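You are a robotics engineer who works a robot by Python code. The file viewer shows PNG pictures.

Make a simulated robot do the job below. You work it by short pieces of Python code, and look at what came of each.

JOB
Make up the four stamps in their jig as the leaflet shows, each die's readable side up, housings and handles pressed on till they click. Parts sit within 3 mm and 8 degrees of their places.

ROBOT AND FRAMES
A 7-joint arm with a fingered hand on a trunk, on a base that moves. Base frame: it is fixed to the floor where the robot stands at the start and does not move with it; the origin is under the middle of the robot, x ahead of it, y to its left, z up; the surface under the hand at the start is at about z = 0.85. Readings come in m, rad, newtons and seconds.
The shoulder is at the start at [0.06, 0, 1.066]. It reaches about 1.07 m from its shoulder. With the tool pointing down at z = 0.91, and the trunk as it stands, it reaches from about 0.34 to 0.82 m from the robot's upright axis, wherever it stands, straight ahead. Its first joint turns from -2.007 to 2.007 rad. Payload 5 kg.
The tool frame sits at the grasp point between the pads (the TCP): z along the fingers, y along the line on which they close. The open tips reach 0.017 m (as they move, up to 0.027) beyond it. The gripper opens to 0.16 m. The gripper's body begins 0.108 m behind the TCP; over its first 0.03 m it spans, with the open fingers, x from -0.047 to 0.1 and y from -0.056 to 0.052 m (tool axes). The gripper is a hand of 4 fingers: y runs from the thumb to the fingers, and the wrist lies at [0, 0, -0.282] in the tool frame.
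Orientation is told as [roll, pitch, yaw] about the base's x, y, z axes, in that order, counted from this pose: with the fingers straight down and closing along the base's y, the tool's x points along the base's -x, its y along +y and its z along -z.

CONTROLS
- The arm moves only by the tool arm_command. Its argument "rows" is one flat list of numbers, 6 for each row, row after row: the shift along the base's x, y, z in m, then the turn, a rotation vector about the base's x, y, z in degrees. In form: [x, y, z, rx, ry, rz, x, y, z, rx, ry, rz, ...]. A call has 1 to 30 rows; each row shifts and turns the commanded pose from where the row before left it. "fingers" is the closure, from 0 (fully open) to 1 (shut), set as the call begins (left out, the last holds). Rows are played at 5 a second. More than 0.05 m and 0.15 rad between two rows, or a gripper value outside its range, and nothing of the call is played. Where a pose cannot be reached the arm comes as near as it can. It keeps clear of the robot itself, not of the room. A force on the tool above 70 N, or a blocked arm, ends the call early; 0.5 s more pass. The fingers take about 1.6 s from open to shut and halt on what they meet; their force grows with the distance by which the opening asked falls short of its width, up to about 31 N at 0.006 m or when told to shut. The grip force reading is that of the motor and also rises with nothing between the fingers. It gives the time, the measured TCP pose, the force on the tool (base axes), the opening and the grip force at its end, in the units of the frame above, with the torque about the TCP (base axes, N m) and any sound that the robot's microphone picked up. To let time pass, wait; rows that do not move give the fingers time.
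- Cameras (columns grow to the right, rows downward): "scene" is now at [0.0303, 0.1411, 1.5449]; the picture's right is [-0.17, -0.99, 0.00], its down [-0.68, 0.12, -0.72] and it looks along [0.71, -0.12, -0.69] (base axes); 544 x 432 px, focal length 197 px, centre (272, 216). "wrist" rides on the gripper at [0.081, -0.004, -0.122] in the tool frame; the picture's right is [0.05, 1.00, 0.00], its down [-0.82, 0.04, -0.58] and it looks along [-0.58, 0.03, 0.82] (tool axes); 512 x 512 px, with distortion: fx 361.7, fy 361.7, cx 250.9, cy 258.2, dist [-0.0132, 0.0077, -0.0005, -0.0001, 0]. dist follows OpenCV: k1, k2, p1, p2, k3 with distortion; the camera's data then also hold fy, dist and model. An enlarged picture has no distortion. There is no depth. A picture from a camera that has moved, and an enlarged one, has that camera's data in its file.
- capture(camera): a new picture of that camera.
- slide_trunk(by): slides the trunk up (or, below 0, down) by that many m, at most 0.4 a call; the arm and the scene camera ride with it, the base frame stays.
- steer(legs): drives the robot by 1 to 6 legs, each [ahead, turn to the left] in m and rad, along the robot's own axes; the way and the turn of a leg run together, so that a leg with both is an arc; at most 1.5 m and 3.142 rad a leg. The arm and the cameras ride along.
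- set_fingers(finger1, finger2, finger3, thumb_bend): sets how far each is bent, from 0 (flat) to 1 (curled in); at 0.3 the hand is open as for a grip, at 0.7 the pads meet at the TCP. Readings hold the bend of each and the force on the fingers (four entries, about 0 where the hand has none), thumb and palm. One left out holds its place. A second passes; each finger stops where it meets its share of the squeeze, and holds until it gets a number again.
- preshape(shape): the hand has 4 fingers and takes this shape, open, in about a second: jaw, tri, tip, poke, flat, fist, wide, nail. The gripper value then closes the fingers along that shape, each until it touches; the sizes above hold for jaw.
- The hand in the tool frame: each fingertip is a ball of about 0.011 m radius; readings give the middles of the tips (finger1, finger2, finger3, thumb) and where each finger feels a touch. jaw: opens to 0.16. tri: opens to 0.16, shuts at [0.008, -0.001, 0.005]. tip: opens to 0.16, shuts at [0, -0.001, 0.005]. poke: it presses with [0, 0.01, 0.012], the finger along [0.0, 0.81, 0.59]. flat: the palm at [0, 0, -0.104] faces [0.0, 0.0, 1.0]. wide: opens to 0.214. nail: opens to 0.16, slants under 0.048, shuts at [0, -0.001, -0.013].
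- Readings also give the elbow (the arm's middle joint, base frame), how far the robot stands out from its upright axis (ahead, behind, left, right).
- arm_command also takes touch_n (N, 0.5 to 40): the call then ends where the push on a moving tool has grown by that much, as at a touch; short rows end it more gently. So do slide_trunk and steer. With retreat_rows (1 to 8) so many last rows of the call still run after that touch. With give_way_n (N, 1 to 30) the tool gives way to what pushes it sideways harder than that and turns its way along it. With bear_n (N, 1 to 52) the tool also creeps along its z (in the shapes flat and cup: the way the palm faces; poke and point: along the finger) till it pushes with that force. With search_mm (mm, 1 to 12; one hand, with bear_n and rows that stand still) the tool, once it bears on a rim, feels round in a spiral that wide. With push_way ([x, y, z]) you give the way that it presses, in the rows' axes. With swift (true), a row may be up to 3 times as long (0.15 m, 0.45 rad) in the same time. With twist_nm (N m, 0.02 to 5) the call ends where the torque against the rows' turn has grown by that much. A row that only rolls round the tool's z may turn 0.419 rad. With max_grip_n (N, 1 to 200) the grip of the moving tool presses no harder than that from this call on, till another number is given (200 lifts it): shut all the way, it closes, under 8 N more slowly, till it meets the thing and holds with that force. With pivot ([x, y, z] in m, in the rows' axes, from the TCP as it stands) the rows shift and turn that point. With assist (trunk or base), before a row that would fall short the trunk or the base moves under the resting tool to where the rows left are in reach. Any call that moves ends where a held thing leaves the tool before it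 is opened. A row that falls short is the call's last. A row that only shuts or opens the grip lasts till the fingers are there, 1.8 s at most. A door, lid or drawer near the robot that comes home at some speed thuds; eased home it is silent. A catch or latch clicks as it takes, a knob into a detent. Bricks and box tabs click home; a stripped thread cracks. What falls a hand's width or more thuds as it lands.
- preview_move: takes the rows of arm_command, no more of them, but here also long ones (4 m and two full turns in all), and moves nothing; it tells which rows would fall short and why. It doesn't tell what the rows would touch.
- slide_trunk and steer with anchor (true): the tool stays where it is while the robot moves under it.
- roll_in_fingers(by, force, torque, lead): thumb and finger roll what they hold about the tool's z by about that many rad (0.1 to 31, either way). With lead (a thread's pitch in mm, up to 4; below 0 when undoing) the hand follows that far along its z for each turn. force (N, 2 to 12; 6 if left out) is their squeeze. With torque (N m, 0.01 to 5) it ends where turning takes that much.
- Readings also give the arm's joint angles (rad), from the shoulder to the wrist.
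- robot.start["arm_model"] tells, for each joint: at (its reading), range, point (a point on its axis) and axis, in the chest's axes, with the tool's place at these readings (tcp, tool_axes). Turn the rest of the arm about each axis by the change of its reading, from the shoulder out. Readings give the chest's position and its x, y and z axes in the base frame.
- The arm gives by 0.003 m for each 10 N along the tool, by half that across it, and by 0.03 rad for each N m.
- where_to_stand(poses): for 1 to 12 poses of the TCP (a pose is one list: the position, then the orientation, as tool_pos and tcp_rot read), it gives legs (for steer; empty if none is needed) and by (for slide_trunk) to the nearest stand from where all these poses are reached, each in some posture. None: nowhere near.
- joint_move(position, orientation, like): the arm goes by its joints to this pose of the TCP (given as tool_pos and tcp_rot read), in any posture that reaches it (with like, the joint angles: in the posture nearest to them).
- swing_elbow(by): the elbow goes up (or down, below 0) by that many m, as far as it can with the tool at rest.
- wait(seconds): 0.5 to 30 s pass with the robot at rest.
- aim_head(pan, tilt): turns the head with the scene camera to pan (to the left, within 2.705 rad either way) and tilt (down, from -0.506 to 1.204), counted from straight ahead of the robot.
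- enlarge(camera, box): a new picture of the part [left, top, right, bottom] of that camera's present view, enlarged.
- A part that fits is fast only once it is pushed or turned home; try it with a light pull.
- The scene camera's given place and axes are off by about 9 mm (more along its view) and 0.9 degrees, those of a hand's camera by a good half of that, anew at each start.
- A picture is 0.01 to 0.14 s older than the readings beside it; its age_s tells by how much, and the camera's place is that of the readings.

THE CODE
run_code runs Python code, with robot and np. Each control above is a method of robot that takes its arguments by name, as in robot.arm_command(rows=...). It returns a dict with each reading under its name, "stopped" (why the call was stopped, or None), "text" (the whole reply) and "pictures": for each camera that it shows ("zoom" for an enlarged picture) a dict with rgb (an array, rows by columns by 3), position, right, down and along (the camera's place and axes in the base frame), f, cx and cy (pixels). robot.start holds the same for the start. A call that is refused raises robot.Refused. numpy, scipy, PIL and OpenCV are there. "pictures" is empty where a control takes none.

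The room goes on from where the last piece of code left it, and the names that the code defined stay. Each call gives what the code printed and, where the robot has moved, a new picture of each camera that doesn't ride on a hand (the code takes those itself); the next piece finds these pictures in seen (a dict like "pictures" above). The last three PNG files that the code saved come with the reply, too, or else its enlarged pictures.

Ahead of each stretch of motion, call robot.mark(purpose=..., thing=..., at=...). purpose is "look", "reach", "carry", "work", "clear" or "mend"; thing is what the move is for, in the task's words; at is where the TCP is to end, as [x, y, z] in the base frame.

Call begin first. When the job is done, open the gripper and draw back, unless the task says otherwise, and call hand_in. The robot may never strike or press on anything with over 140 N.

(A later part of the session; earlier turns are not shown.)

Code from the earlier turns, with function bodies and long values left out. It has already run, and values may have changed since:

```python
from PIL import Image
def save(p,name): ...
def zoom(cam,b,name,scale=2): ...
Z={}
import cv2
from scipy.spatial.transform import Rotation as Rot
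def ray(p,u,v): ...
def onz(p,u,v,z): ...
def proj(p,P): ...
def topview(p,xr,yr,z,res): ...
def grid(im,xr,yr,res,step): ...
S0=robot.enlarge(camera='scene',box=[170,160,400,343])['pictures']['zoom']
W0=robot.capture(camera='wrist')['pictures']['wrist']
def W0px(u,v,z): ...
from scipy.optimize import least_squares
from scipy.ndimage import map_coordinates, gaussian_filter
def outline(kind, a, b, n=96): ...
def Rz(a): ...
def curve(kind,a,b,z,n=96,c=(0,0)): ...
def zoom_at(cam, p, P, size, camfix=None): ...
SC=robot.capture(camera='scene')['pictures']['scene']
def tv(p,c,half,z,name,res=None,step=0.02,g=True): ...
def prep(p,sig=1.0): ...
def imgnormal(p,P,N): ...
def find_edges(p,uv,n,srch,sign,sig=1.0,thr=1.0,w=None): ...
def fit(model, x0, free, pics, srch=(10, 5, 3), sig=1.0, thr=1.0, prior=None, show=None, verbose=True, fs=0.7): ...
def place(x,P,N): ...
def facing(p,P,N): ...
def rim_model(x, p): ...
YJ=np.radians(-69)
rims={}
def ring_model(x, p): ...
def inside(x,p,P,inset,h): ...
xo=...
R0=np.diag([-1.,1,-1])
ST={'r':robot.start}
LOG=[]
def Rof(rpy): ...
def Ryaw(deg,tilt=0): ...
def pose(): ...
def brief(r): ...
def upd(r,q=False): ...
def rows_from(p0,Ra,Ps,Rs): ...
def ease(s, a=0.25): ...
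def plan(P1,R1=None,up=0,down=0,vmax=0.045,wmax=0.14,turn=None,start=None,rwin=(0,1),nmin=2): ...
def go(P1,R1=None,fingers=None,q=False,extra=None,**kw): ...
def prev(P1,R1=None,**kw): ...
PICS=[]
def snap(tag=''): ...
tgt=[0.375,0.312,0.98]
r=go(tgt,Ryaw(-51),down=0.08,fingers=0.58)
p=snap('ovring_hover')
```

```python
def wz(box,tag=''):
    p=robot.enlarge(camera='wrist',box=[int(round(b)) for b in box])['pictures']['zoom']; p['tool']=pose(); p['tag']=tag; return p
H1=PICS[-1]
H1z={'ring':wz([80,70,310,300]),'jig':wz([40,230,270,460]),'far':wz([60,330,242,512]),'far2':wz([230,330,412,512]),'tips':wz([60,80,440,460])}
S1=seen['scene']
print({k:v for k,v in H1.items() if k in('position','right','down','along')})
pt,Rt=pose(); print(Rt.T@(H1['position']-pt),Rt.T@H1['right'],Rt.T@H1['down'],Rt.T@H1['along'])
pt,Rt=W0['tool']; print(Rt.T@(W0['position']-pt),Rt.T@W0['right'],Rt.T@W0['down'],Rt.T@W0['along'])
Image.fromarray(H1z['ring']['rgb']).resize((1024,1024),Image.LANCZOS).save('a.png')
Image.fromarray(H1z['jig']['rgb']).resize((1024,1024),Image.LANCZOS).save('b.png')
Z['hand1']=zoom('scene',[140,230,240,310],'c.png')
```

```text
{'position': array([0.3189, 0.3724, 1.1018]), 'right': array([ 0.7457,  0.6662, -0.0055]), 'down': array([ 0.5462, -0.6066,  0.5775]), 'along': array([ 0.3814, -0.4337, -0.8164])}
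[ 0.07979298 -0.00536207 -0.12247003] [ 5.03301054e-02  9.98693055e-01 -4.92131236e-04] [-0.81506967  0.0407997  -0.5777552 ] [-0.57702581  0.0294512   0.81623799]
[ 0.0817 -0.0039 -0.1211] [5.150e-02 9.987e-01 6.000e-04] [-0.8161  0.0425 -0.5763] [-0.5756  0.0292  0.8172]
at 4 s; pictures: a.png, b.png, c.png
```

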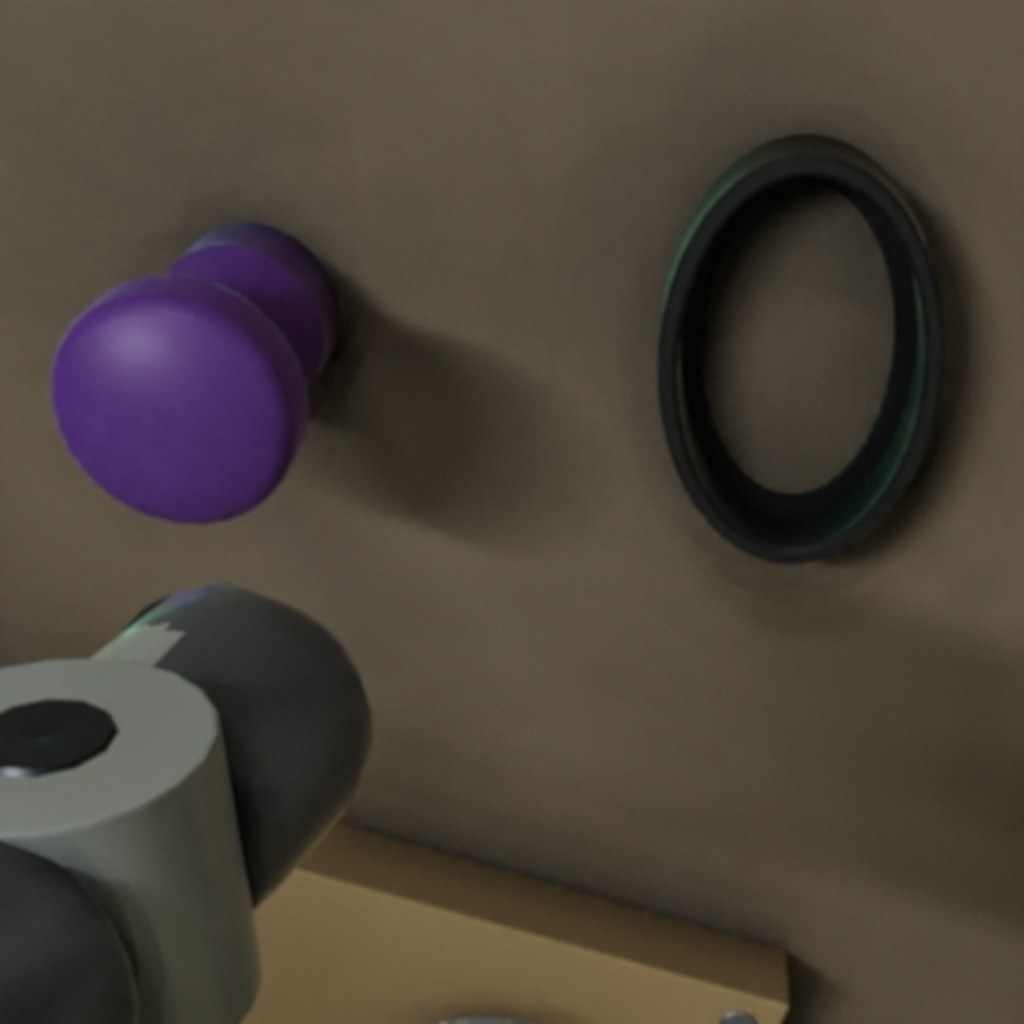

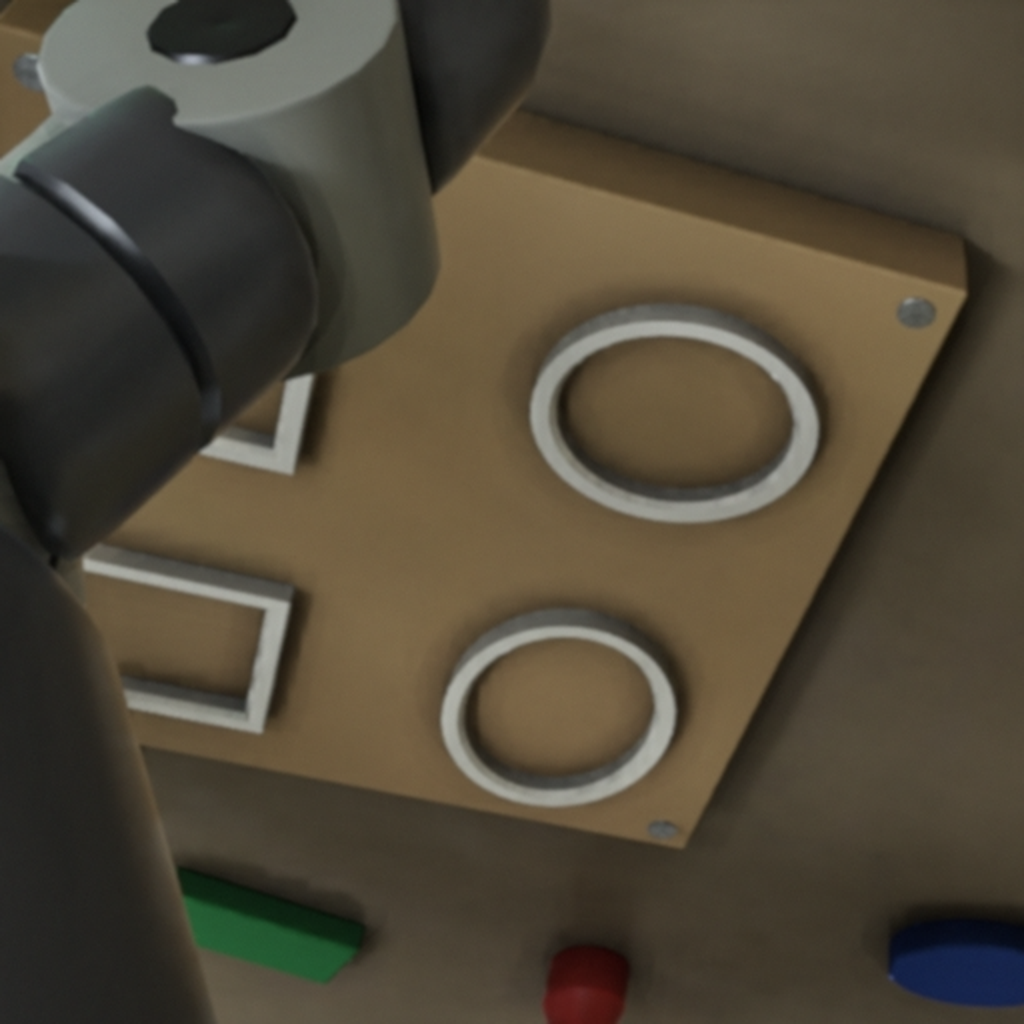

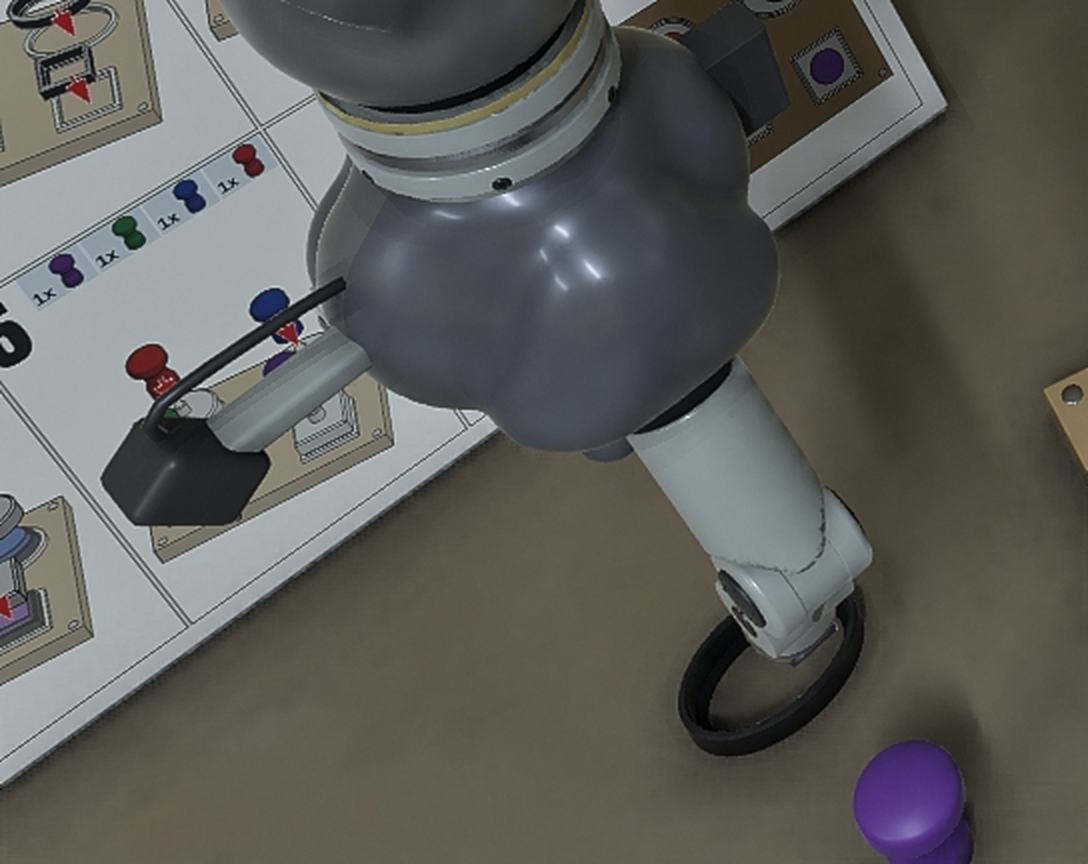

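```python
CAL={'wrist':np.zeros(6),'scene':np.zeros(6)}
def nominal(p,cam=None):
    if 'nom' not in p:
        p['nom']=(np.array(p['position'],float),np.stack([p['right'],p['down'],p['along']],1).astype(float))
        U,_,V=np.linalg.svd(p['nom'][1]); p['nom']=(p['nom'][0],U@V)
        p['cam']=cam or ('wrist' if p['rgb'].shape[0]==512 else 'scene')
    return p['nom']
def corrected(p,d):
    o,R=nominal(p); q=dict(p); R2=R@Rot.from_rotvec(d[3:]).as_matrix()
    q['position']=o+R@d[:3]; q['right'],q['down'],q['along']=R2.T; return q
def cal(p):
    nominal(p); p.update(corrected(p,CAL[p['cam']])); return p
h=lambda u,v:((u-0.5)/2,(v-0.5)/2)
pts={ # name:(dz,[(pic,u,v)])
'sBL':(0.018,[(Z['c'],*h(134,342)),(H1z['jig'],*h(915,312))]),
'sBR':(0.018,[(Z['c'],*h(643,92)),(H1z['jig'],*h(662,829)),(W0,333,148)]),
'sFL':(0.018,[(Z['c'],*h(374,786)),(H1z['jig'],*h(28,70))]),
'cBL':(0.018,[(Z['c'],*h(104,338)),(H1z['jig'],*h(966,292))]),
'cBR':(0.018,[(Z['c'],*h(651,70)),(H1z['jig'],*h(684,848)),(W0,327,155)]),
'oval':(0.022,[(Z['c'],*h(590,218)),(H1z['jig'],*h(559,714)),(W0,374,96)]),
'lunas':(0.007,[(Z['a'],*h(429,477)),(Z['wc'],*h(652,481)),(H1,362,441)]),
'blue':(0.007,[(Z['a'],*h(715,602)),(Z['wc'],*h(342,210)),(H1,260,449)]),
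'asli':(0.007,[(Z['a'],*h(250,329)),(Z['wc'],*h(780,733))]),
'sah':(0.007,[(Z['b'],*h(606,578)),(Z['wb'],*h(455,549)),(H1,119,483)]),
'purple':(0.007,[(Z['b'],*h(421,460)),(Z['wb'],*h(651,775))]),
'ring':(0.0126,[(Z['ovring'],*proj(Z['ovring'],[xo['x'],xo['y'],0.8626])),(H1z['ring'],*h(799,357))]),
}
names=list(pts)
for n in names:
    for p,u,v in pts[n][1]: nominal(p)
def res(v):
    c={'wrist':v[:6],'scene':v[6:12]}; tz=v[12]; r=[]
    for i,n in enumerate(names):
        P=np.r_[v[14+2*i:16+2*i],tz+pts[n][0]+(v[13] if pts[n][0]>0.015 else 0)]
        for p,u,w in pts[n][1]: r+=list((proj(corrected(p,c[p['cam']]),P)-[u,w])/0.8)
    return np.r_[r,v[:3]/0.003,v[3:6]/0.006,v[6:9]/0.006,v[9:12]/0.01,(tz-0.85)/0.02,v[13]/0.004]
v0=np.r_[np.zeros(12),0.85,0,np.concatenate([onz(pts[n][1][0][0],*pts[n][1][0][1:],0.86)[:2] for n in names])]
s=least_squares(res,v0,x_scale=0.001); v=s.x; sd=np.sqrt(np.diag(np.linalg.inv(s.jac.T@s.jac)))
print(v[:14].round(4)); print(sd[:14].round(4)); print(s.fun.round(1))
for i,n in enumerate(names): print(n,v[14+2*i:16+2*i].round(4),sd[14+2*i:16+2*i].round(4))
CAL['wrist']=v[:6]; CAL['scene']=v[6:12]; TZ=v[12]
```

```text
[ 1.200e-03  3.400e-03  3.000e-04 -7.000e-03  1.100e-02  9.500e-03
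 -5.000e-03  1.400e-03  8.600e-03 -9.600e-03 -1.190e-02  2.600e-03
  8.519e-01  2.000e-04]
[0.002  0.0023 0.0024 0.0023 0.0029 0.0033 0.0034 0.0032 0.0035 0.003
 0.0033 0.0032 0.0034 0.0007]
[ 1.2 -0.5  0.4 -1.   0.4 -0.7  0.5 -0.2  0.  -1.3  0.6  0.5  0.5 -0.2
 -0.2 -1.5 -0.6 -0.7 -0.7 -0.9 -1.2  0.   0.6  0.7 -1.  -0.1 -0.7  0.7
  0.   0.3  1.1  0.3  0.4  0.3  0.7 -0.7  0.3  0.2  0.1  0.5 -0.5 -1.2
  1.1  0.1  0.8  0.5 -1.3  0.4 -1.  -0.3  0.8  0.4 -0.3  0.  -0.2 -0.1
 -1.   1.9  0.3  1.2  0.4  1.1  0.1 -1.2  1.8  1.6 -0.8  0.2  1.4 -1.
 -1.2  0.3  0.1  0. ]
sBL [0.461  0.2109] [0.0016 0.0014]
sBR [0.5311 0.0306] [0.0017 0.0016]
sFL [0.3079 0.1515] [0.0023 0.002 ]
cBL [0.4649 0.2211] [0.0016 0.0014]
cBR [0.5404 0.0264] [0.0016 0.0016]
oval [0.4798 0.0597] [0.0017 0.0017]
lunas [0.7482 0.1174] [0.001  0.0011]
blue [0.6581 0.0145] [0.0014 0.0014]
asli [0.8568 0.186 ] [0.001  0.0011]
sah [ 0.5698 -0.2017] [0.0022 0.0023]
purple [ 0.6409 -0.1534] [0.002 0.002]
ring [0.3825 0.3146] [0.0018 0.0016]
at 4 s; pictures: none, as the robot has not moved
```

```python
for p in list(Z.values())+list(H1z.values())+[W0,H1,S0,S1,SC]: cal(p)
def tri(obs):
    A=np.zeros((3,3)); b=np.zeros(3)
    for p,u,v in obs:
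        o,d=ray(p,u,v); M=np.eye(3)-np.outer(d,d); A+=M; b+=M@o
    return np.linalg.solve(A,b)
x0=dict(xo,x=0.3825,y=0.3146,z=TZ)
xa=fit(ring_model,x0,['x','y','yaw','a','b','h','w','l'],[H1z['ring']],srch=(10,4,3),show='a.png',thr=0.5)
xb=fit(ring_model,x0,['x','y','yaw','a','b','h','w','l'],[Z['ovring']],srch=(6,3,2),sig=0.6)
xc=fit(ring_model,xa,['x','y','z','yaw','a','b','h','w','l'],[H1z['ring'],Z['ovring']],srch=(4,3),thr=0.5)
# handle: overlay circles
def overlay(p,curves,name,box=None,k=2):
    im=cv2.resize((255*(p['rgb']/255.)**0.7).astype(np.uint8),None,fx=k,fy=k,interpolation=cv2.INTER_CUBIC)
    cols=[(255,0,0),(0,255,0),(0,255,255),(255,255,0),(255,0,255)]
    for i,P in enumerate(curves):
        for u in proj(p,np.atleast_2d(P)):
            if np.all(np.abs(u)<5000): cv2.circle(im,tuple(((u+0.5)*k-0.5).round().astype(int).tolist()),1,cols[i%5],-1)
    if box: im=im[box[1]:box[3],box[0]:box[2]]
    Image.fromarray(im).save(name)
def circ(c,r,n=60): t=np.linspace(0,2*np.pi,n,endpoint=False); return np.array(c)+r*np.stack([np.cos(t),np.sin(t),0*t],1)
top=tri([(H1z['ring'],*h(176,402)),(Z['ovring'],(400+591)/3,(200+550)/3)]); print('handle top',top)
cs=[circ([top[0],top[1],TZ],0.0125),circ([top[0],top[1],top[2]-0.001],0.0155)]
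overlay(H1z['ring'],cs,'b.png',box=(0,150,450,600))
# thumb joints in the tool frame
def tool_of(p):
    o,R=nominal(p); Rt=R@MR.T; return o-Rt@MP,Rt
MP=np.array([0.0808,-0.0043,-0.1218]); MR=np.stack([[0.051,0.9987,0],[-0.8156,0.0417,-0.577],[-0.5763,0.0293,0.8167]],1); U,_,V=np.linalg.svd(MR); MR=U@V
def intool(p):
    t,Rt=tool_of(p); q=dict(p); q['position']=Rt.T@(p['position']-t)
    for k in('right','down','along'): q[k]=Rt.T@p[k]
    return q
Ht=intool(H1)
def onx(p,u,v,x): o,d=ray(p,u,v); return o+d*(x-o[0])/d[0]
for n,u,v_,x in [('th dip',90,236,0.014),('th dip outer',47,245,0.014),('th pip',-5,297,0.014),('th pip inner',32,292,0.014),('f dip',408,244,0.012),('f pip',485,322,0.012)]: print(n,onx(Ht,u,v_,x).round(4))
Tt=intool(H1z['tips'])
def sphere(p,c,r,n=60):
    d=np.array(c)-p['position']; d/=np.linalg.norm(d); e1=np.cross(d,[0,0,1.]); e1/=np.linalg.norm(e1); e2=np.cross(d,e1); t=np.linspace(0,2*np.pi,n)[:,None]; return np.array(c)+r*(np.cos(t)*e1+np.sin(t)*e2)
ft=np.array(ST['r']['fingertips'])
overlay(Tt,[sphere(Tt,[0,0.0444,0.006],0.011),sphere(Tt,[0,-0.0455,0.0045],0.0125)],'c.png',box=(0,200,1024,700))
```

```text
{'x': 0.3843, 'y': 0.313, 'yaw': -0.8903, 'a': 0.0316, 'b': 0.0219, 'h': 0.0125, 'w': 0.0029, 'l': 0.0068} n 118 med 0.17 inl 0.92
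{'x': 0.3834, 'y': 0.3144, 'yaw': -0.8954, 'a': 0.0318, 'b': 0.0216, 'h': 0.0125, 'w': 0.0029, 'l': 0.0069} n 159 med 0.08 inl 1.0
{'x': 0.384, 'y': 0.3133, 'z': 0.8525, 'yaw': -0.8973, 'a': 0.0315, 'b': 0.0217, 'h': 0.0127, 'w': 0.0032, 'l': 0.0067} n 277 med 0.62 inl 0.78
handle top [0.31629796 0.26280714 0.89553441]
th dip [ 0.014  -0.0499 -0.0248]
th dip outer [ 0.014  -0.0608 -0.0307]
th pip [ 0.014  -0.0633 -0.0546]
th pip inner [ 0.014  -0.0552 -0.0523]
f dip [ 0.012   0.0562 -0.02  ]
f pip [ 0.012   0.0632 -0.057 ]
at 4 s; pictures: a.png, b.png, c.png
```

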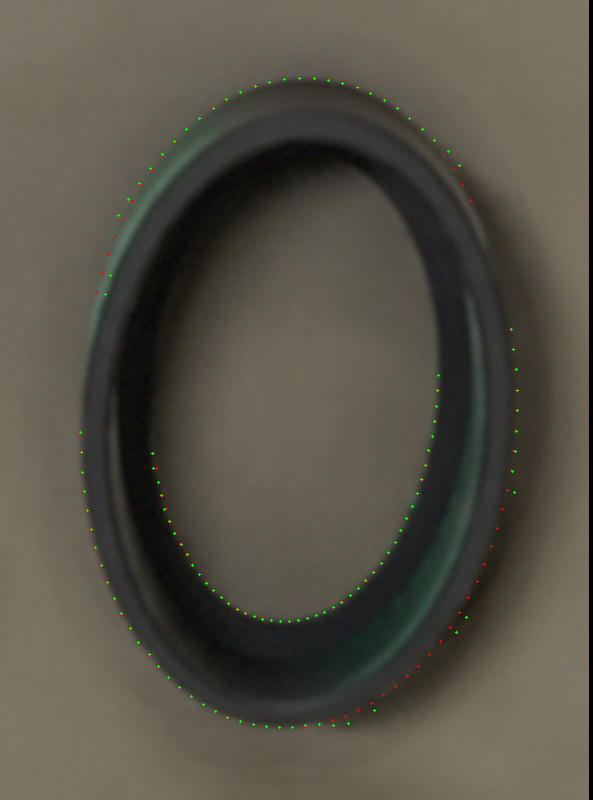

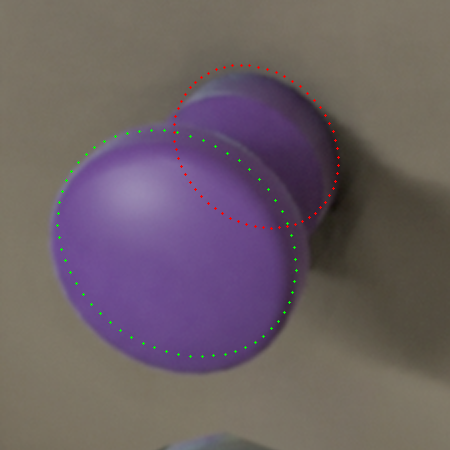

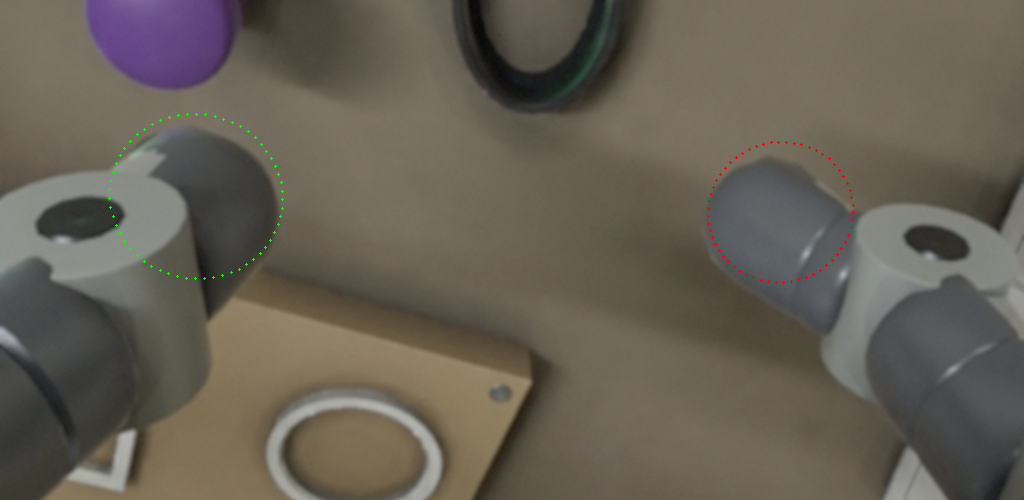

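```python
def snap(tag='',zs=()):
    p=robot.capture(camera='wrist')['pictures']['wrist']; p['tag']=tag; p['tool']=pose(); p['reading']=LOG[-1]; cal(p); PICS.append(p); ST['snap']=p; return p
def here():
    p=ST.get('snap')
    if p is None or p['reading'] is not LOG[-1]: p=snap()
    return tool_of(p)
def wzoom(P,size):
    here(); p=ST['snap']; z=zoom_at('wrist',p,P,size); z['tool']=pose(); z['reading']=LOG[-1]; return cal(z)
def szoom(P,size=0.03):
    p=cal(robot.capture(camera='scene')['pictures']['scene']); return cal(zoom_at('scene',p,P,size))
def fw(w): return float(np.clip(1-w/0.1597,0,1))
def rpy(R): return Rot.from_matrix(R@R0.T).as_euler('xyz')
def showpose():
    t,R=here(); print('cam-derived',t.round(4),np.degrees(rpy(R)).round(2),'| read',ST['r']['tool_pos'],np.degrees(ST['r']['tcp_rot']).round(2))
showpose()
T=[0.384,0.3133,TZ+0.017+0.025]
r=go(T,Ryaw(-51.2),fingers=fw(0.057),start=here(),down=0.04,vmax=0.03)
showpose(); print(r['fingertips'])
H2z=wzoom([0.384,0.3133,TZ+0.006],0.045)
xd=fit(ring_model,xa,['x','y','yaw','a','b','h','w','l'],[H2z],srch=(14,6,4),show='a.png',thr=0.5,sig=1.5)
save(ST['snap'],'b.png')
```

```text
cam-derived [0.3725 0.3117 0.98  ] [-3.100e-01 -5.000e-02 -5.115e+01] | read [0.3726, 0.3132, 0.9793] [ -0.34   0.   -51.11]
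time_s=5.1 tool_pos=[0.3858, 0.3143, 0.8927] tcp_rot=[0.003, 0.002, -0.89] ft_force=[0.6, -0.5, -0.2] ft_torque=[-0.02, -0.04, 0.01] width=0.0565 finger_force=0.2  
   > joints allow a turn about the tool's z of: [3.142, -3.491]
cam-derived [0.3857 0.3132 0.8928] [ 2.500e-01 -2.000e-02 -5.094e+01] | read [0.3858, 0.3143, 0.8927] [  0.17   0.11 -50.99]
[[0.0299, 0.1221, -0.0115], [0.0005, 0.0382, 0.0065], [-0.0299, 0.1218, -0.0124], [-0.0003, -0.0412, 0.0032]]
{'x': 0.1149, 'y': 0.8943, 'yaw': -1.1422, 'a': 0.7095, 'b': 0.196, 'h': -0.042, 'w': 0.0068, 'l': 0.0476} n 2 med 0.0 inl 1.0
at 5 s; pictures: scene, a.png, b.png
```

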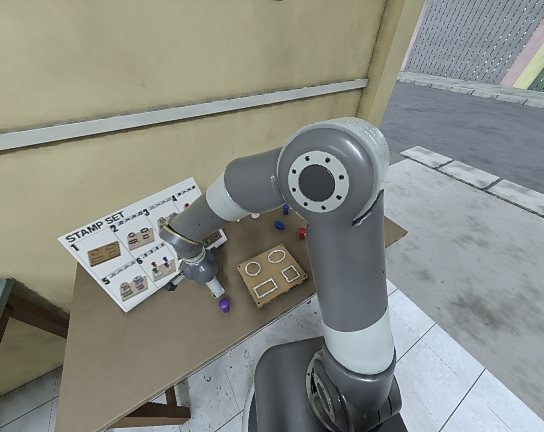

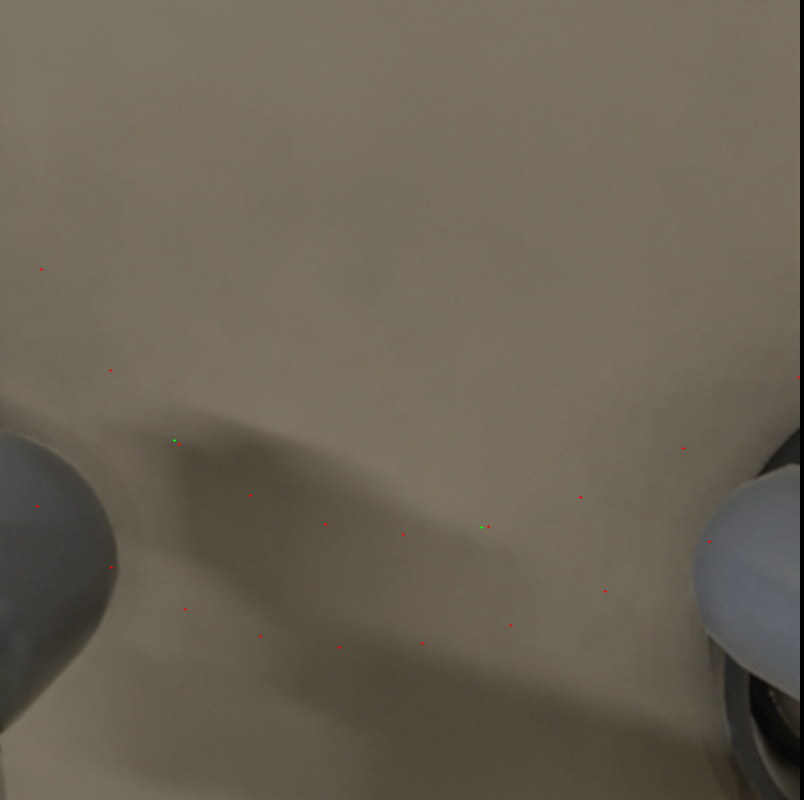

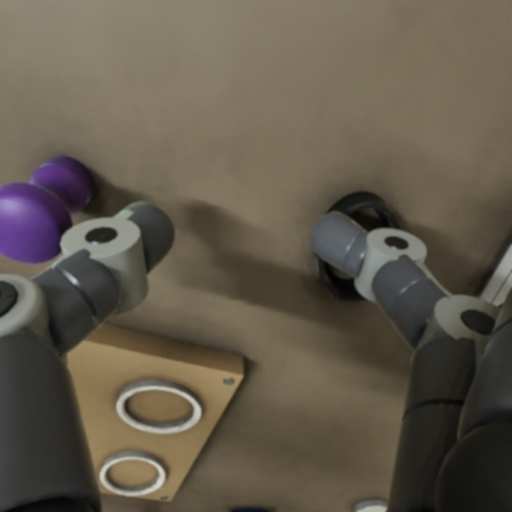

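```python
p=ST['snap']
cs=[circ([top[0],top[1],TZ],0.0125),circ([top[0],top[1],top[2]-0.001],0.0155),place(xa,*curve('e',xa['a'],xa['b'],xa['h']))[0],circ([0.461,0.2109,TZ+0.018],0.004),circ([0.5311,0.0306,TZ+0.018],0.004)]
overlay(p,cs,'a.png')
print(p['age_s'],ST['r']['text'])
p2=cal(robot.capture(camera='wrist')['pictures']['wrist']); overlay(p2,cs,'b.png')
Z['hand2']=zoom('scene',[150,240,250,320],'c.png')
print(plan(T,Ryaw(-51.2),start=tool_of(H1),down=0.04,vmax=0.03))
```

```text
0.02 time_s: 5.1
tool_pos: [0.3858, 0.3143, 0.8927]
tcp_rot: [0.003, 0.002, -0.89]
ft_force: [0.6, -0.5, -0.2]
ft_torque: [-0.02, -0.04, 0.01]
width: 0.0565
finger_force: 0.2
shape: tip
bend: [0.03, 0.56, 0.03, 0.56]
finger forces: [0.0, 0.1, 0.0, 0.0, 0.0, 0.0]
fingertips: [[0.0299, 0.1221, -0.0115], [0.0005, 0.0382, 0.0065], [-0.0299, 0.1218, -0.0124], [-0.0003, -0.0412, 0.0032]]
joint angles: [-0.182, 0.353, 0.67, 2.075, -0.55, 0.939, 0.103]
elbow: [0.2164, 0.0539, 1.4194]
joints allow a turn about the tool's z of: [3.142, -3.491]
trunk travel left (down, up): [-0.675, 0.315]
robot x, y, heading: [-0.0034, -0.0031, -0.001]
stands out: [0.518, 0.302, 0.433, 0.345]
chest position: [-0.0005, 0.0, 1.0661]
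chest axes: [[1.0, 0.0, 0.0], [0.0, 1.0, -0.0002], [0.0, 0.0002, 1.0]]
head pan, tilt: [-0.171, 0.763]
([0.001236, 0.000174, -0.008202, 0.023061, -0.020684, -0.005389, 0.004345, 0.000612, -0.022388, 0.068503, -0.061468, -0.016012, 0.004139, 0.000583, -0.024528, 0.071472, -0.064169, -0.016711, 0.001672, 0.000236, -0.022744, 0.053857, -0.048378, -0.012595, 0.000115, 1.6e-05, -0.008295, 0.016806, -0.015101, -0.003931], array([[0.37372854, 0.31185265, 0.97184827],
       [0.37807402, 0.31246497, 0.94946071],
       [0.38221297, 0.31304819, 0.92493223],
       [0.38388514, 0.31328382, 0.9021883 ],
       [0.384     , 0.3133    , 0.89389302]]))
at 5 s; pictures: a.png, b.png, c.png
```

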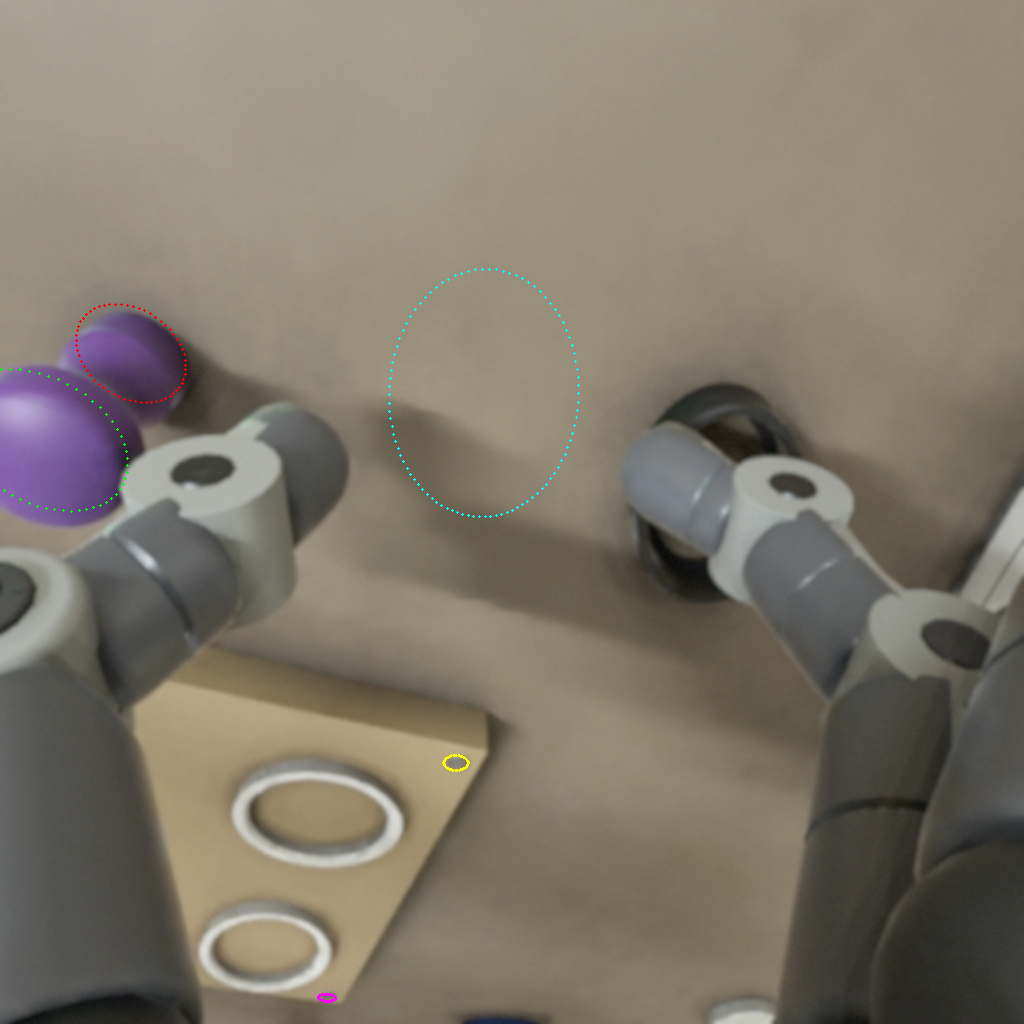

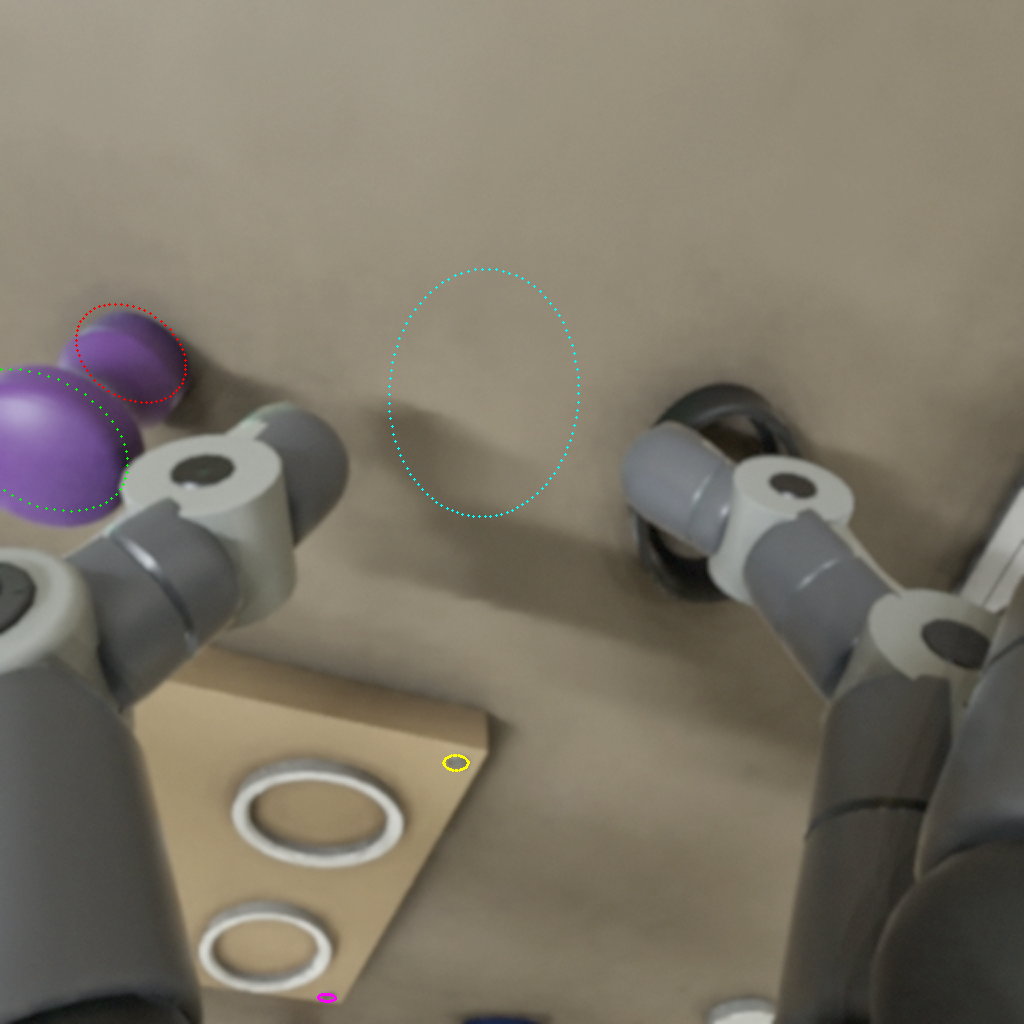

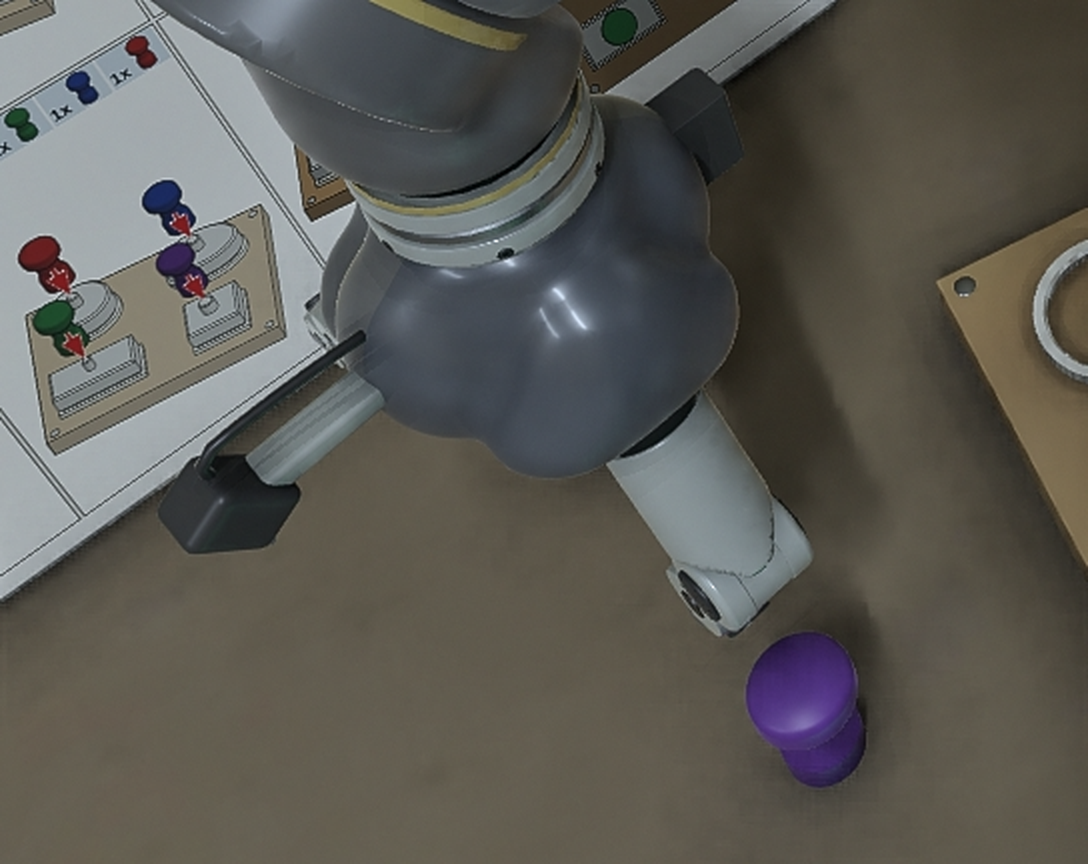

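```python
p=ST['snap']
A=onz(p,722/2,383/2,TZ); B=onz(p,700/2,602/2,TZ+0.0125); c=(A+B)/2; print(A,B,c)
e1=onz(p,950/2,595/2,TZ); e2=onz(p,1022/2,488/2,TZ); print('leaflet edge',e1,e2)
robot.mark(purpose='mend',thing='oval ring',at=[float(c[0]),float(c[1]),0.87])
r=upd(robot.set_fingers(finger1=0.5,finger3=0.5)); print(r['bend'],r['fingertips'])
r=go([c[0],c[1],TZ+0.017+0.023],Ryaw(-51.2),start=here(),vmax=0.03)
showpose(); print(r['bend'],r['fingertips'])
H2z=wzoom([c[0],c[1],TZ+0.006],0.045)
xd=fit(ring_model,dict(xa,x=c[0],y=c[1]),['x','y','yaw'],[H2z],srch=(25,10,5),show='a.png',thr=0.5,sig=1.5)
save(ST['snap'],'b.png')
```

```text
[0.42895193 0.35220145 0.85189302] [0.47135014 0.30707749 0.86439302] [0.45015104 0.32963947 0.85814302]
leaflet edge [0.53952791 0.35473307 0.85189302] [0.51738972 0.38804425 0.85189302]
time_s=6.5 tool_pos=[0.3856, 0.3143, 0.893] tcp_rot=[0.004, 0.002, -0.89] ft_force=[-0.1, 0.0, -0.5] ft_torque=[0.0, 0.0, 0.01] width=0.1147 finger_force=0.1  
   > mean force: [-0.2, 0.09, -0.04]
[0.32, 0.56, 0.32, 0.56] [[0.0308, 0.0864, 0.0083], [0.0005, 0.0382, 0.0065], [-0.0304, 0.0857, 0.0087], [0.0, -0.0398, 0.004]]
time_s=7.8 tool_pos=[0.4514, 0.3317, 0.8913] tcp_rot=[0.003, 0.002, -0.899] ft_force=[0.2, 0.2, 0.2] ft_torque=[0.0, -0.01, 0.01] width=0.0929 finger_force=0.0  
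   > joints allow a turn about the tool's z of: [5.236, -3.316]
cam-derived [0.4518 0.3316 0.8927] [ 3.000e-02 -2.000e-02 -5.145e+01] | read [0.4514, 0.3317, 0.8913] [  0.17   0.11 -51.51]
[0.44, 0.56, 0.44, 0.56] [[0.0294, 0.0617, 0.0088], [0.0005, 0.0382, 0.0065], [-0.0298, 0.0621, 0.0082], [0.0004, -0.041, 0.0031]]
{'x': 0.4521, 'y': 0.3314, 'yaw': -0.791} n 125 med 0.94 inl 0.69
at 8 s; pictures: scene, a.png, b.png
```

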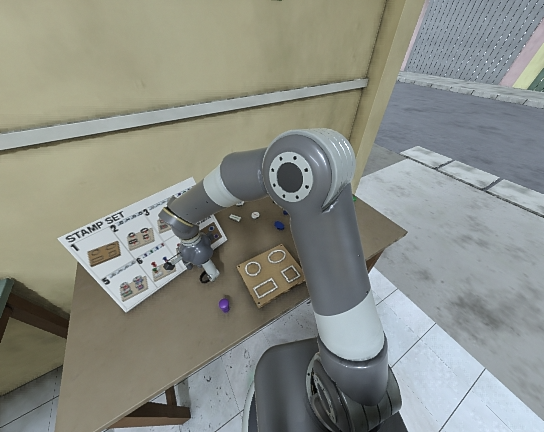

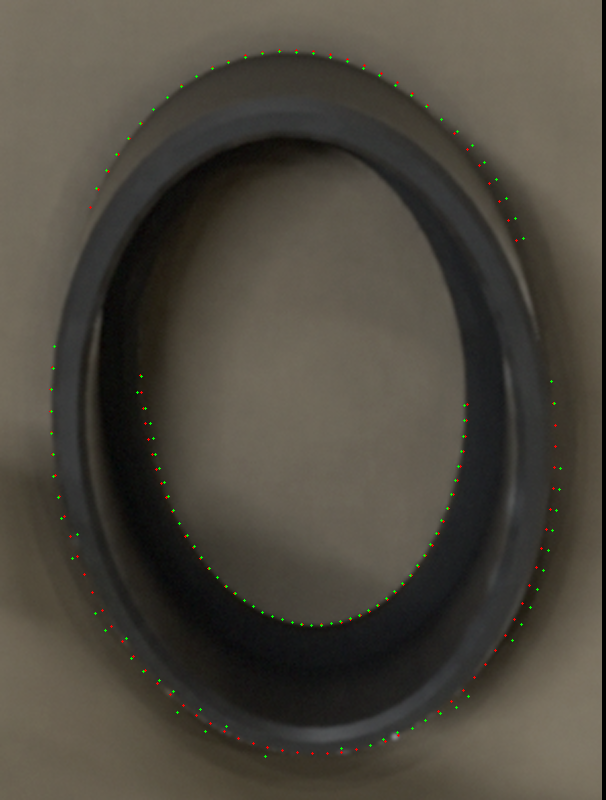

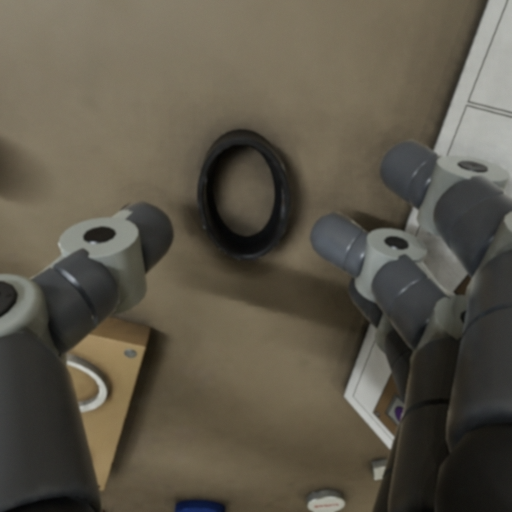

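```python
robot.mark(purpose='reach',thing='oval ring',at=[0.452,0.3314,0.869])
r=upd(robot.set_fingers(finger1=0.6,finger3=0.6)); print(r['bend'],r['fingertips'])
t,R=here()
r=go([0.4521,0.3314,TZ+0.017-0.004],Ryaw(-45.3),start=here(),vmax=0.006,rwin=(0,0.4),down=0.015,extra=dict(touch_n=2.0))
print(r['text']); showpose()
save(ST['snap'],'b.png')
```

```text
time_s=8.7 tool_pos=[0.4511, 0.3316, 0.8914] tcp_rot=[0.005, 0.002, -0.899] ft_force=[-0.1, 0.2, -0.3] ft_torque=[-0.03, -0.02, -0.03] width=0.0638 finger_force=0.0  
   > mean force: [0.07, 0.0, 0.31]
[0.6, 0.56, 0.6, 0.56] [[0.03, 0.0314, 0.0071], [0.0005, 0.0382, 0.0065], [-0.03, 0.0304, 0.0071], [0.0004, -0.041, 0.0031]]
time_s=10.7 tool_pos=[0.4533, 0.3306, 0.8679] tcp_rot=[0.001, -0.001, -0.79] ft_force=[-0.1, -0.5, 1.5] ft_torque=[0.0, -0.03, 0.01] width=0.0631 finger_force=0.9 STOP: stopped in row 7: the force on the tool changed by as much as was asked; the commanded pose now lies on the row's line, as far along as the tool got
   > touch: [[0.0298, 0.0287, 0.0187], -, [-0.0305, 0.0296, 0.0193], -]
   > joints allow a turn about the tool's z of: [5.236, -3.316]
   > stopped in row 7: the force on the tool changed by as much as was asked; the commanded pose now lies on the row's line, as far along as the tool got
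time_s: 10.7
tool_pos: [0.4533, 0.3306, 0.8679]
tcp_rot: [0.001, -0.001, -0.79]
ft_force: [-0.1, -0.5, 1.5]
ft_torque: [0.0, -0.03, 0.01]
width: 0.0631
finger_force: 0.9
shape: fingers
bend: [0.6, 0.56, 0.6, 0.56]
finger forces: [0.4, 0.0, 0.8, 0.1, 0.0, 0.1]
fingertips: [[0.0298, 0.0302, 0.0062], [0.0005, 0.0382, 0.0065], [-0.03, 0.0305, 0.0066], [-0.0007, -0.0425, 0.0037]]
touch: [[0.0298, 0.0287, 0.0187], -, [-0.0305, 0.0296, 0.0193], -]
joint angles: [-0.206, 0.525, 0.609, 1.894, -0.654, 0.983, -0.026]
elbow: [0.2732, 0.0695, 1.3839]
joints allow a turn about the tool's z of: [5.236, -3.316]
trunk travel left (down, up): [-0.675, 0.315]
robot x, y, heading: [-0.0034, -0.0031, -0.001]
stands out: [0.538, 0.302, 0.416, 0.345]
chest position: [-0.0005, -0.0001, 1.0661]
chest axes: [[1.0, 0.0, 0.0], [0.0, 1.0, -0.0001], [0.0, 0.0001, 1.0]]
head pan, tilt: [-0.171, 0.763]
stopped in row 7: the force on the tool changed by as much as was asked; the commanded pose now lies on the row's line, as far along as the tool got
cam-derived [0.4514 0.3302 0.8683] [ 1.000e-01 -1.000e-02 -4.514e+01] | read [0.4533, 0.3306, 0.8679] [  0.06  -0.06 -45.26]
at 11 s; pictures: scene, b.png
```

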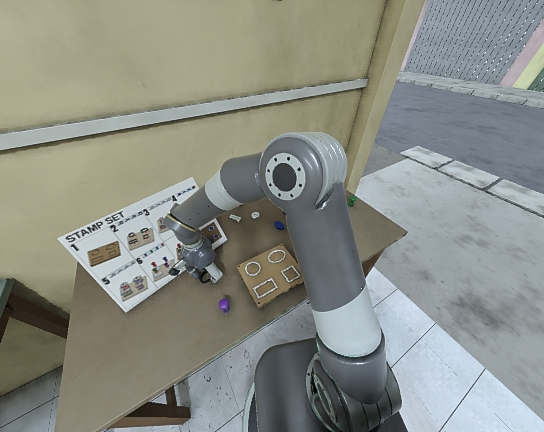

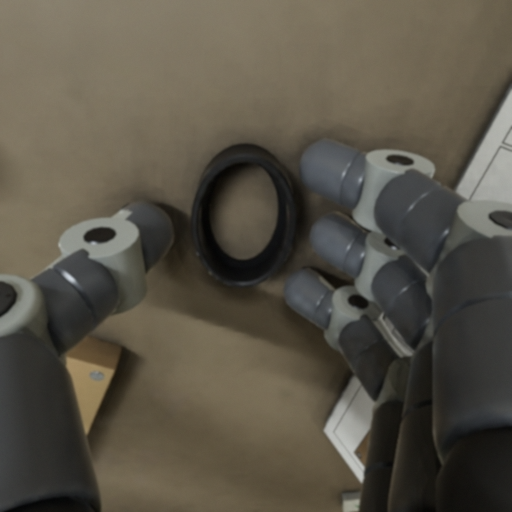

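```python
G1=wzoom([0.4521,0.3314,TZ+0.006],0.045)
r=upd(robot.arm_command(rows=[0,0,0.0004,0,0,0],max_grip_n=9))
r=upd(robot.set_fingers(finger2=0.7,thumb_bend=0.7)); print(r['bend'],r['fingertips'],r['finger forces'])
showpose()
G2=wzoom([0.4521,0.3314,TZ+0.006],0.045)
save(G1,'a.png'); save(G2,'b.png')
```

```text
time_s=11.2 tool_pos=[0.4531, 0.3315, 0.8704] tcp_rot=[0.001, 0.001, -0.79] ft_force=[0.2, 0.0, -0.9] ft_torque=[0.05, 0.0, -0.02] width=0.0631 finger_force=0.0  
   > joints allow a turn about the tool's z of: [5.236, -3.316]
time_s=12.5 tool_pos=[0.4518, 0.3313, 0.8719] tcp_rot=[0.0, -0.001, -0.789] ft_force=[0.3, 0.2, 5.8] ft_torque=[0.02, -0.05, -0.01] width=0.0576 finger_force=2.4  
   > mean force: [-0.46, -0.44, 3.27]
   > touch: [-, [-0.0004, 0.0327, 0.0225], -, [0.0, -0.0398, 0.0219]]
[0.6, 0.58, 0.6, 0.62] [[0.0298, 0.0302, 0.0062], [0.0001, 0.0318, 0.01], [-0.03, 0.0302, 0.0061], [-0.0006, -0.0354, 0.0074]] [0.0, 3.9, 0.0, 0.0, 1.8, 0.0]
cam-derived [0.4533 0.3305 0.8715] [-8.00e-02  1.00e-02 -4.51e+01] | read [0.4518, 0.3313, 0.8719] [  0.    -0.06 -45.21]
at 12 s; pictures: scene, a.png, b.png
```

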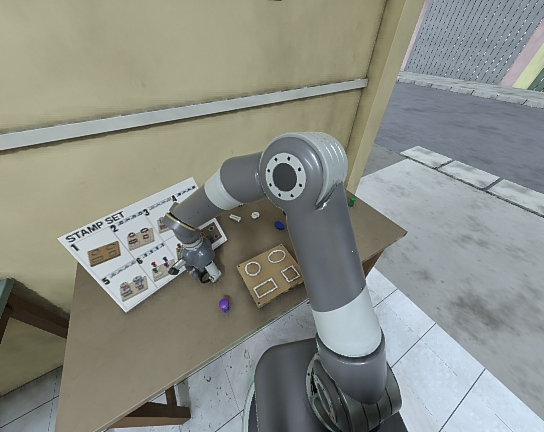

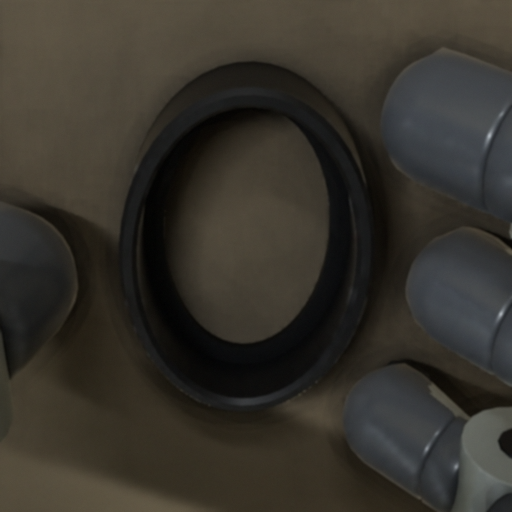

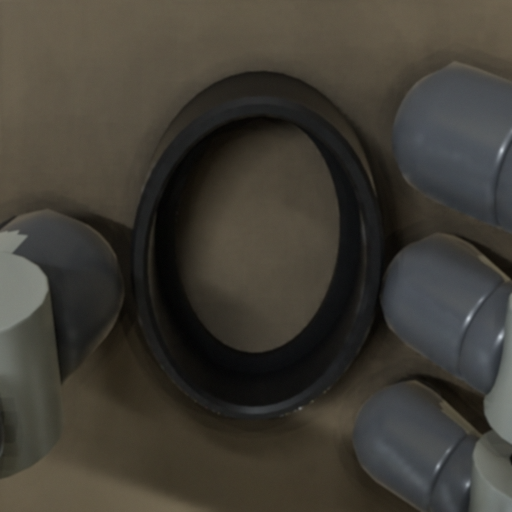

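```python
robot.mark(purpose='mend',thing='oval ring',at=[0.4525,0.331,0.872])
r=upd(robot.arm_command(rows=[0,0,0.0006,0,0,0, 0,0,0.0006,0,0,0, 0,0,0,0,0,0, 0,0,0,0,0,0])); print(r['bend'],r['fingertips'],r['finger forces'])
showpose()
G2=wzoom([0.4521,0.3314,TZ+0.006],0.045); save(G2,'b.png')
```

```text
time_s=13.8 tool_pos=[0.4517, 0.331, 0.8716] tcp_rot=[0.0, -0.002, -0.789] ft_force=[-0.4, -1.3, 4.3] ft_torque=[-0.1, 0.12, 0.0] width=0.0548 finger_force=4.7  
   > mean force: [-0.34, -0.74, 3.42]
   > touch: [-, [0.0016, 0.0246, 0.0139], -, [-0.0004, -0.0316, 0.017]]
   > joints allow a turn about the tool's z of: [5.236, -3.142]
[0.6, 0.59, 0.6, 0.64] [[0.0298, 0.0302, 0.0062], [-0.0004, 0.0309, 0.0092], [-0.03, 0.0302, 0.0061], [0.0012, -0.0323, 0.0084]] [0.1, 2.9, 0.0, 0.1, 5.3, 0.1]
cam-derived [0.4512 0.3313 0.8725] [ 4.000e-02  7.000e-02 -4.514e+01] | read [0.4517, 0.331, 0.8716] [  0.    -0.11 -45.21]
at 14 s; pictures: scene, b.png
```

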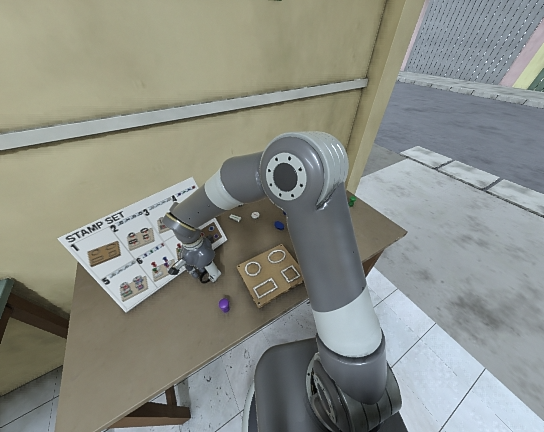

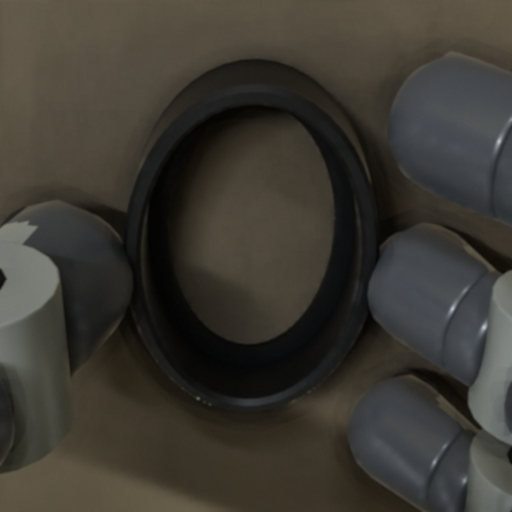

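```python
robot.mark(purpose='carry',thing='oval ring',at=[0.48,0.0597,0.892])
r=upd(robot.arm_command(rows=[0,0,0.003,0,0,0, 0,0,0.008,0,0,0, 0,0,0.014,0,0,0, 0,0,0.016,0,0,0, 0,0,0.009,0,0,0])); print(r['bend'],r['fingertips'],r['finger forces'])
showpose(); t,R=here()
G3=wzoom(t+[0,0,-0.015],0.045); save(G3,'b.png'); save(ST['snap'],'a.png')
```

```text
time_s=15.2 tool_pos=[0.4516, 0.331, 0.9205] tcp_rot=[0.002, -0.001, -0.789] ft_force=[-0.2, 0.2, -0.4] ft_torque=[0.01, 0.0, -0.01] width=0.0532 finger_force=3.3  
   > touch: [-, [0.0013, 0.0226, 0.0117], -, [0.0012, -0.0201, 0.0105]]
   > joints allow a turn about the tool's z of: [3.491, -3.142]
[0.6, 0.58, 0.6, 0.66] [[0.0298, 0.0302, 0.0062], [-0.0003, 0.0322, 0.0108], [-0.03, 0.0302, 0.0061], [0.0003, -0.0301, 0.0094]] [0.1, 3.4, 0.0, 0.0, 3.4, 0.1]
cam-derived [0.4508 0.3301 0.9206] [  0.08   0.2  -45.2 ] | read [0.4516, 0.331, 0.9205] [  0.11  -0.06 -45.21]
at 15 s; pictures: scene, b.png, a.png
```

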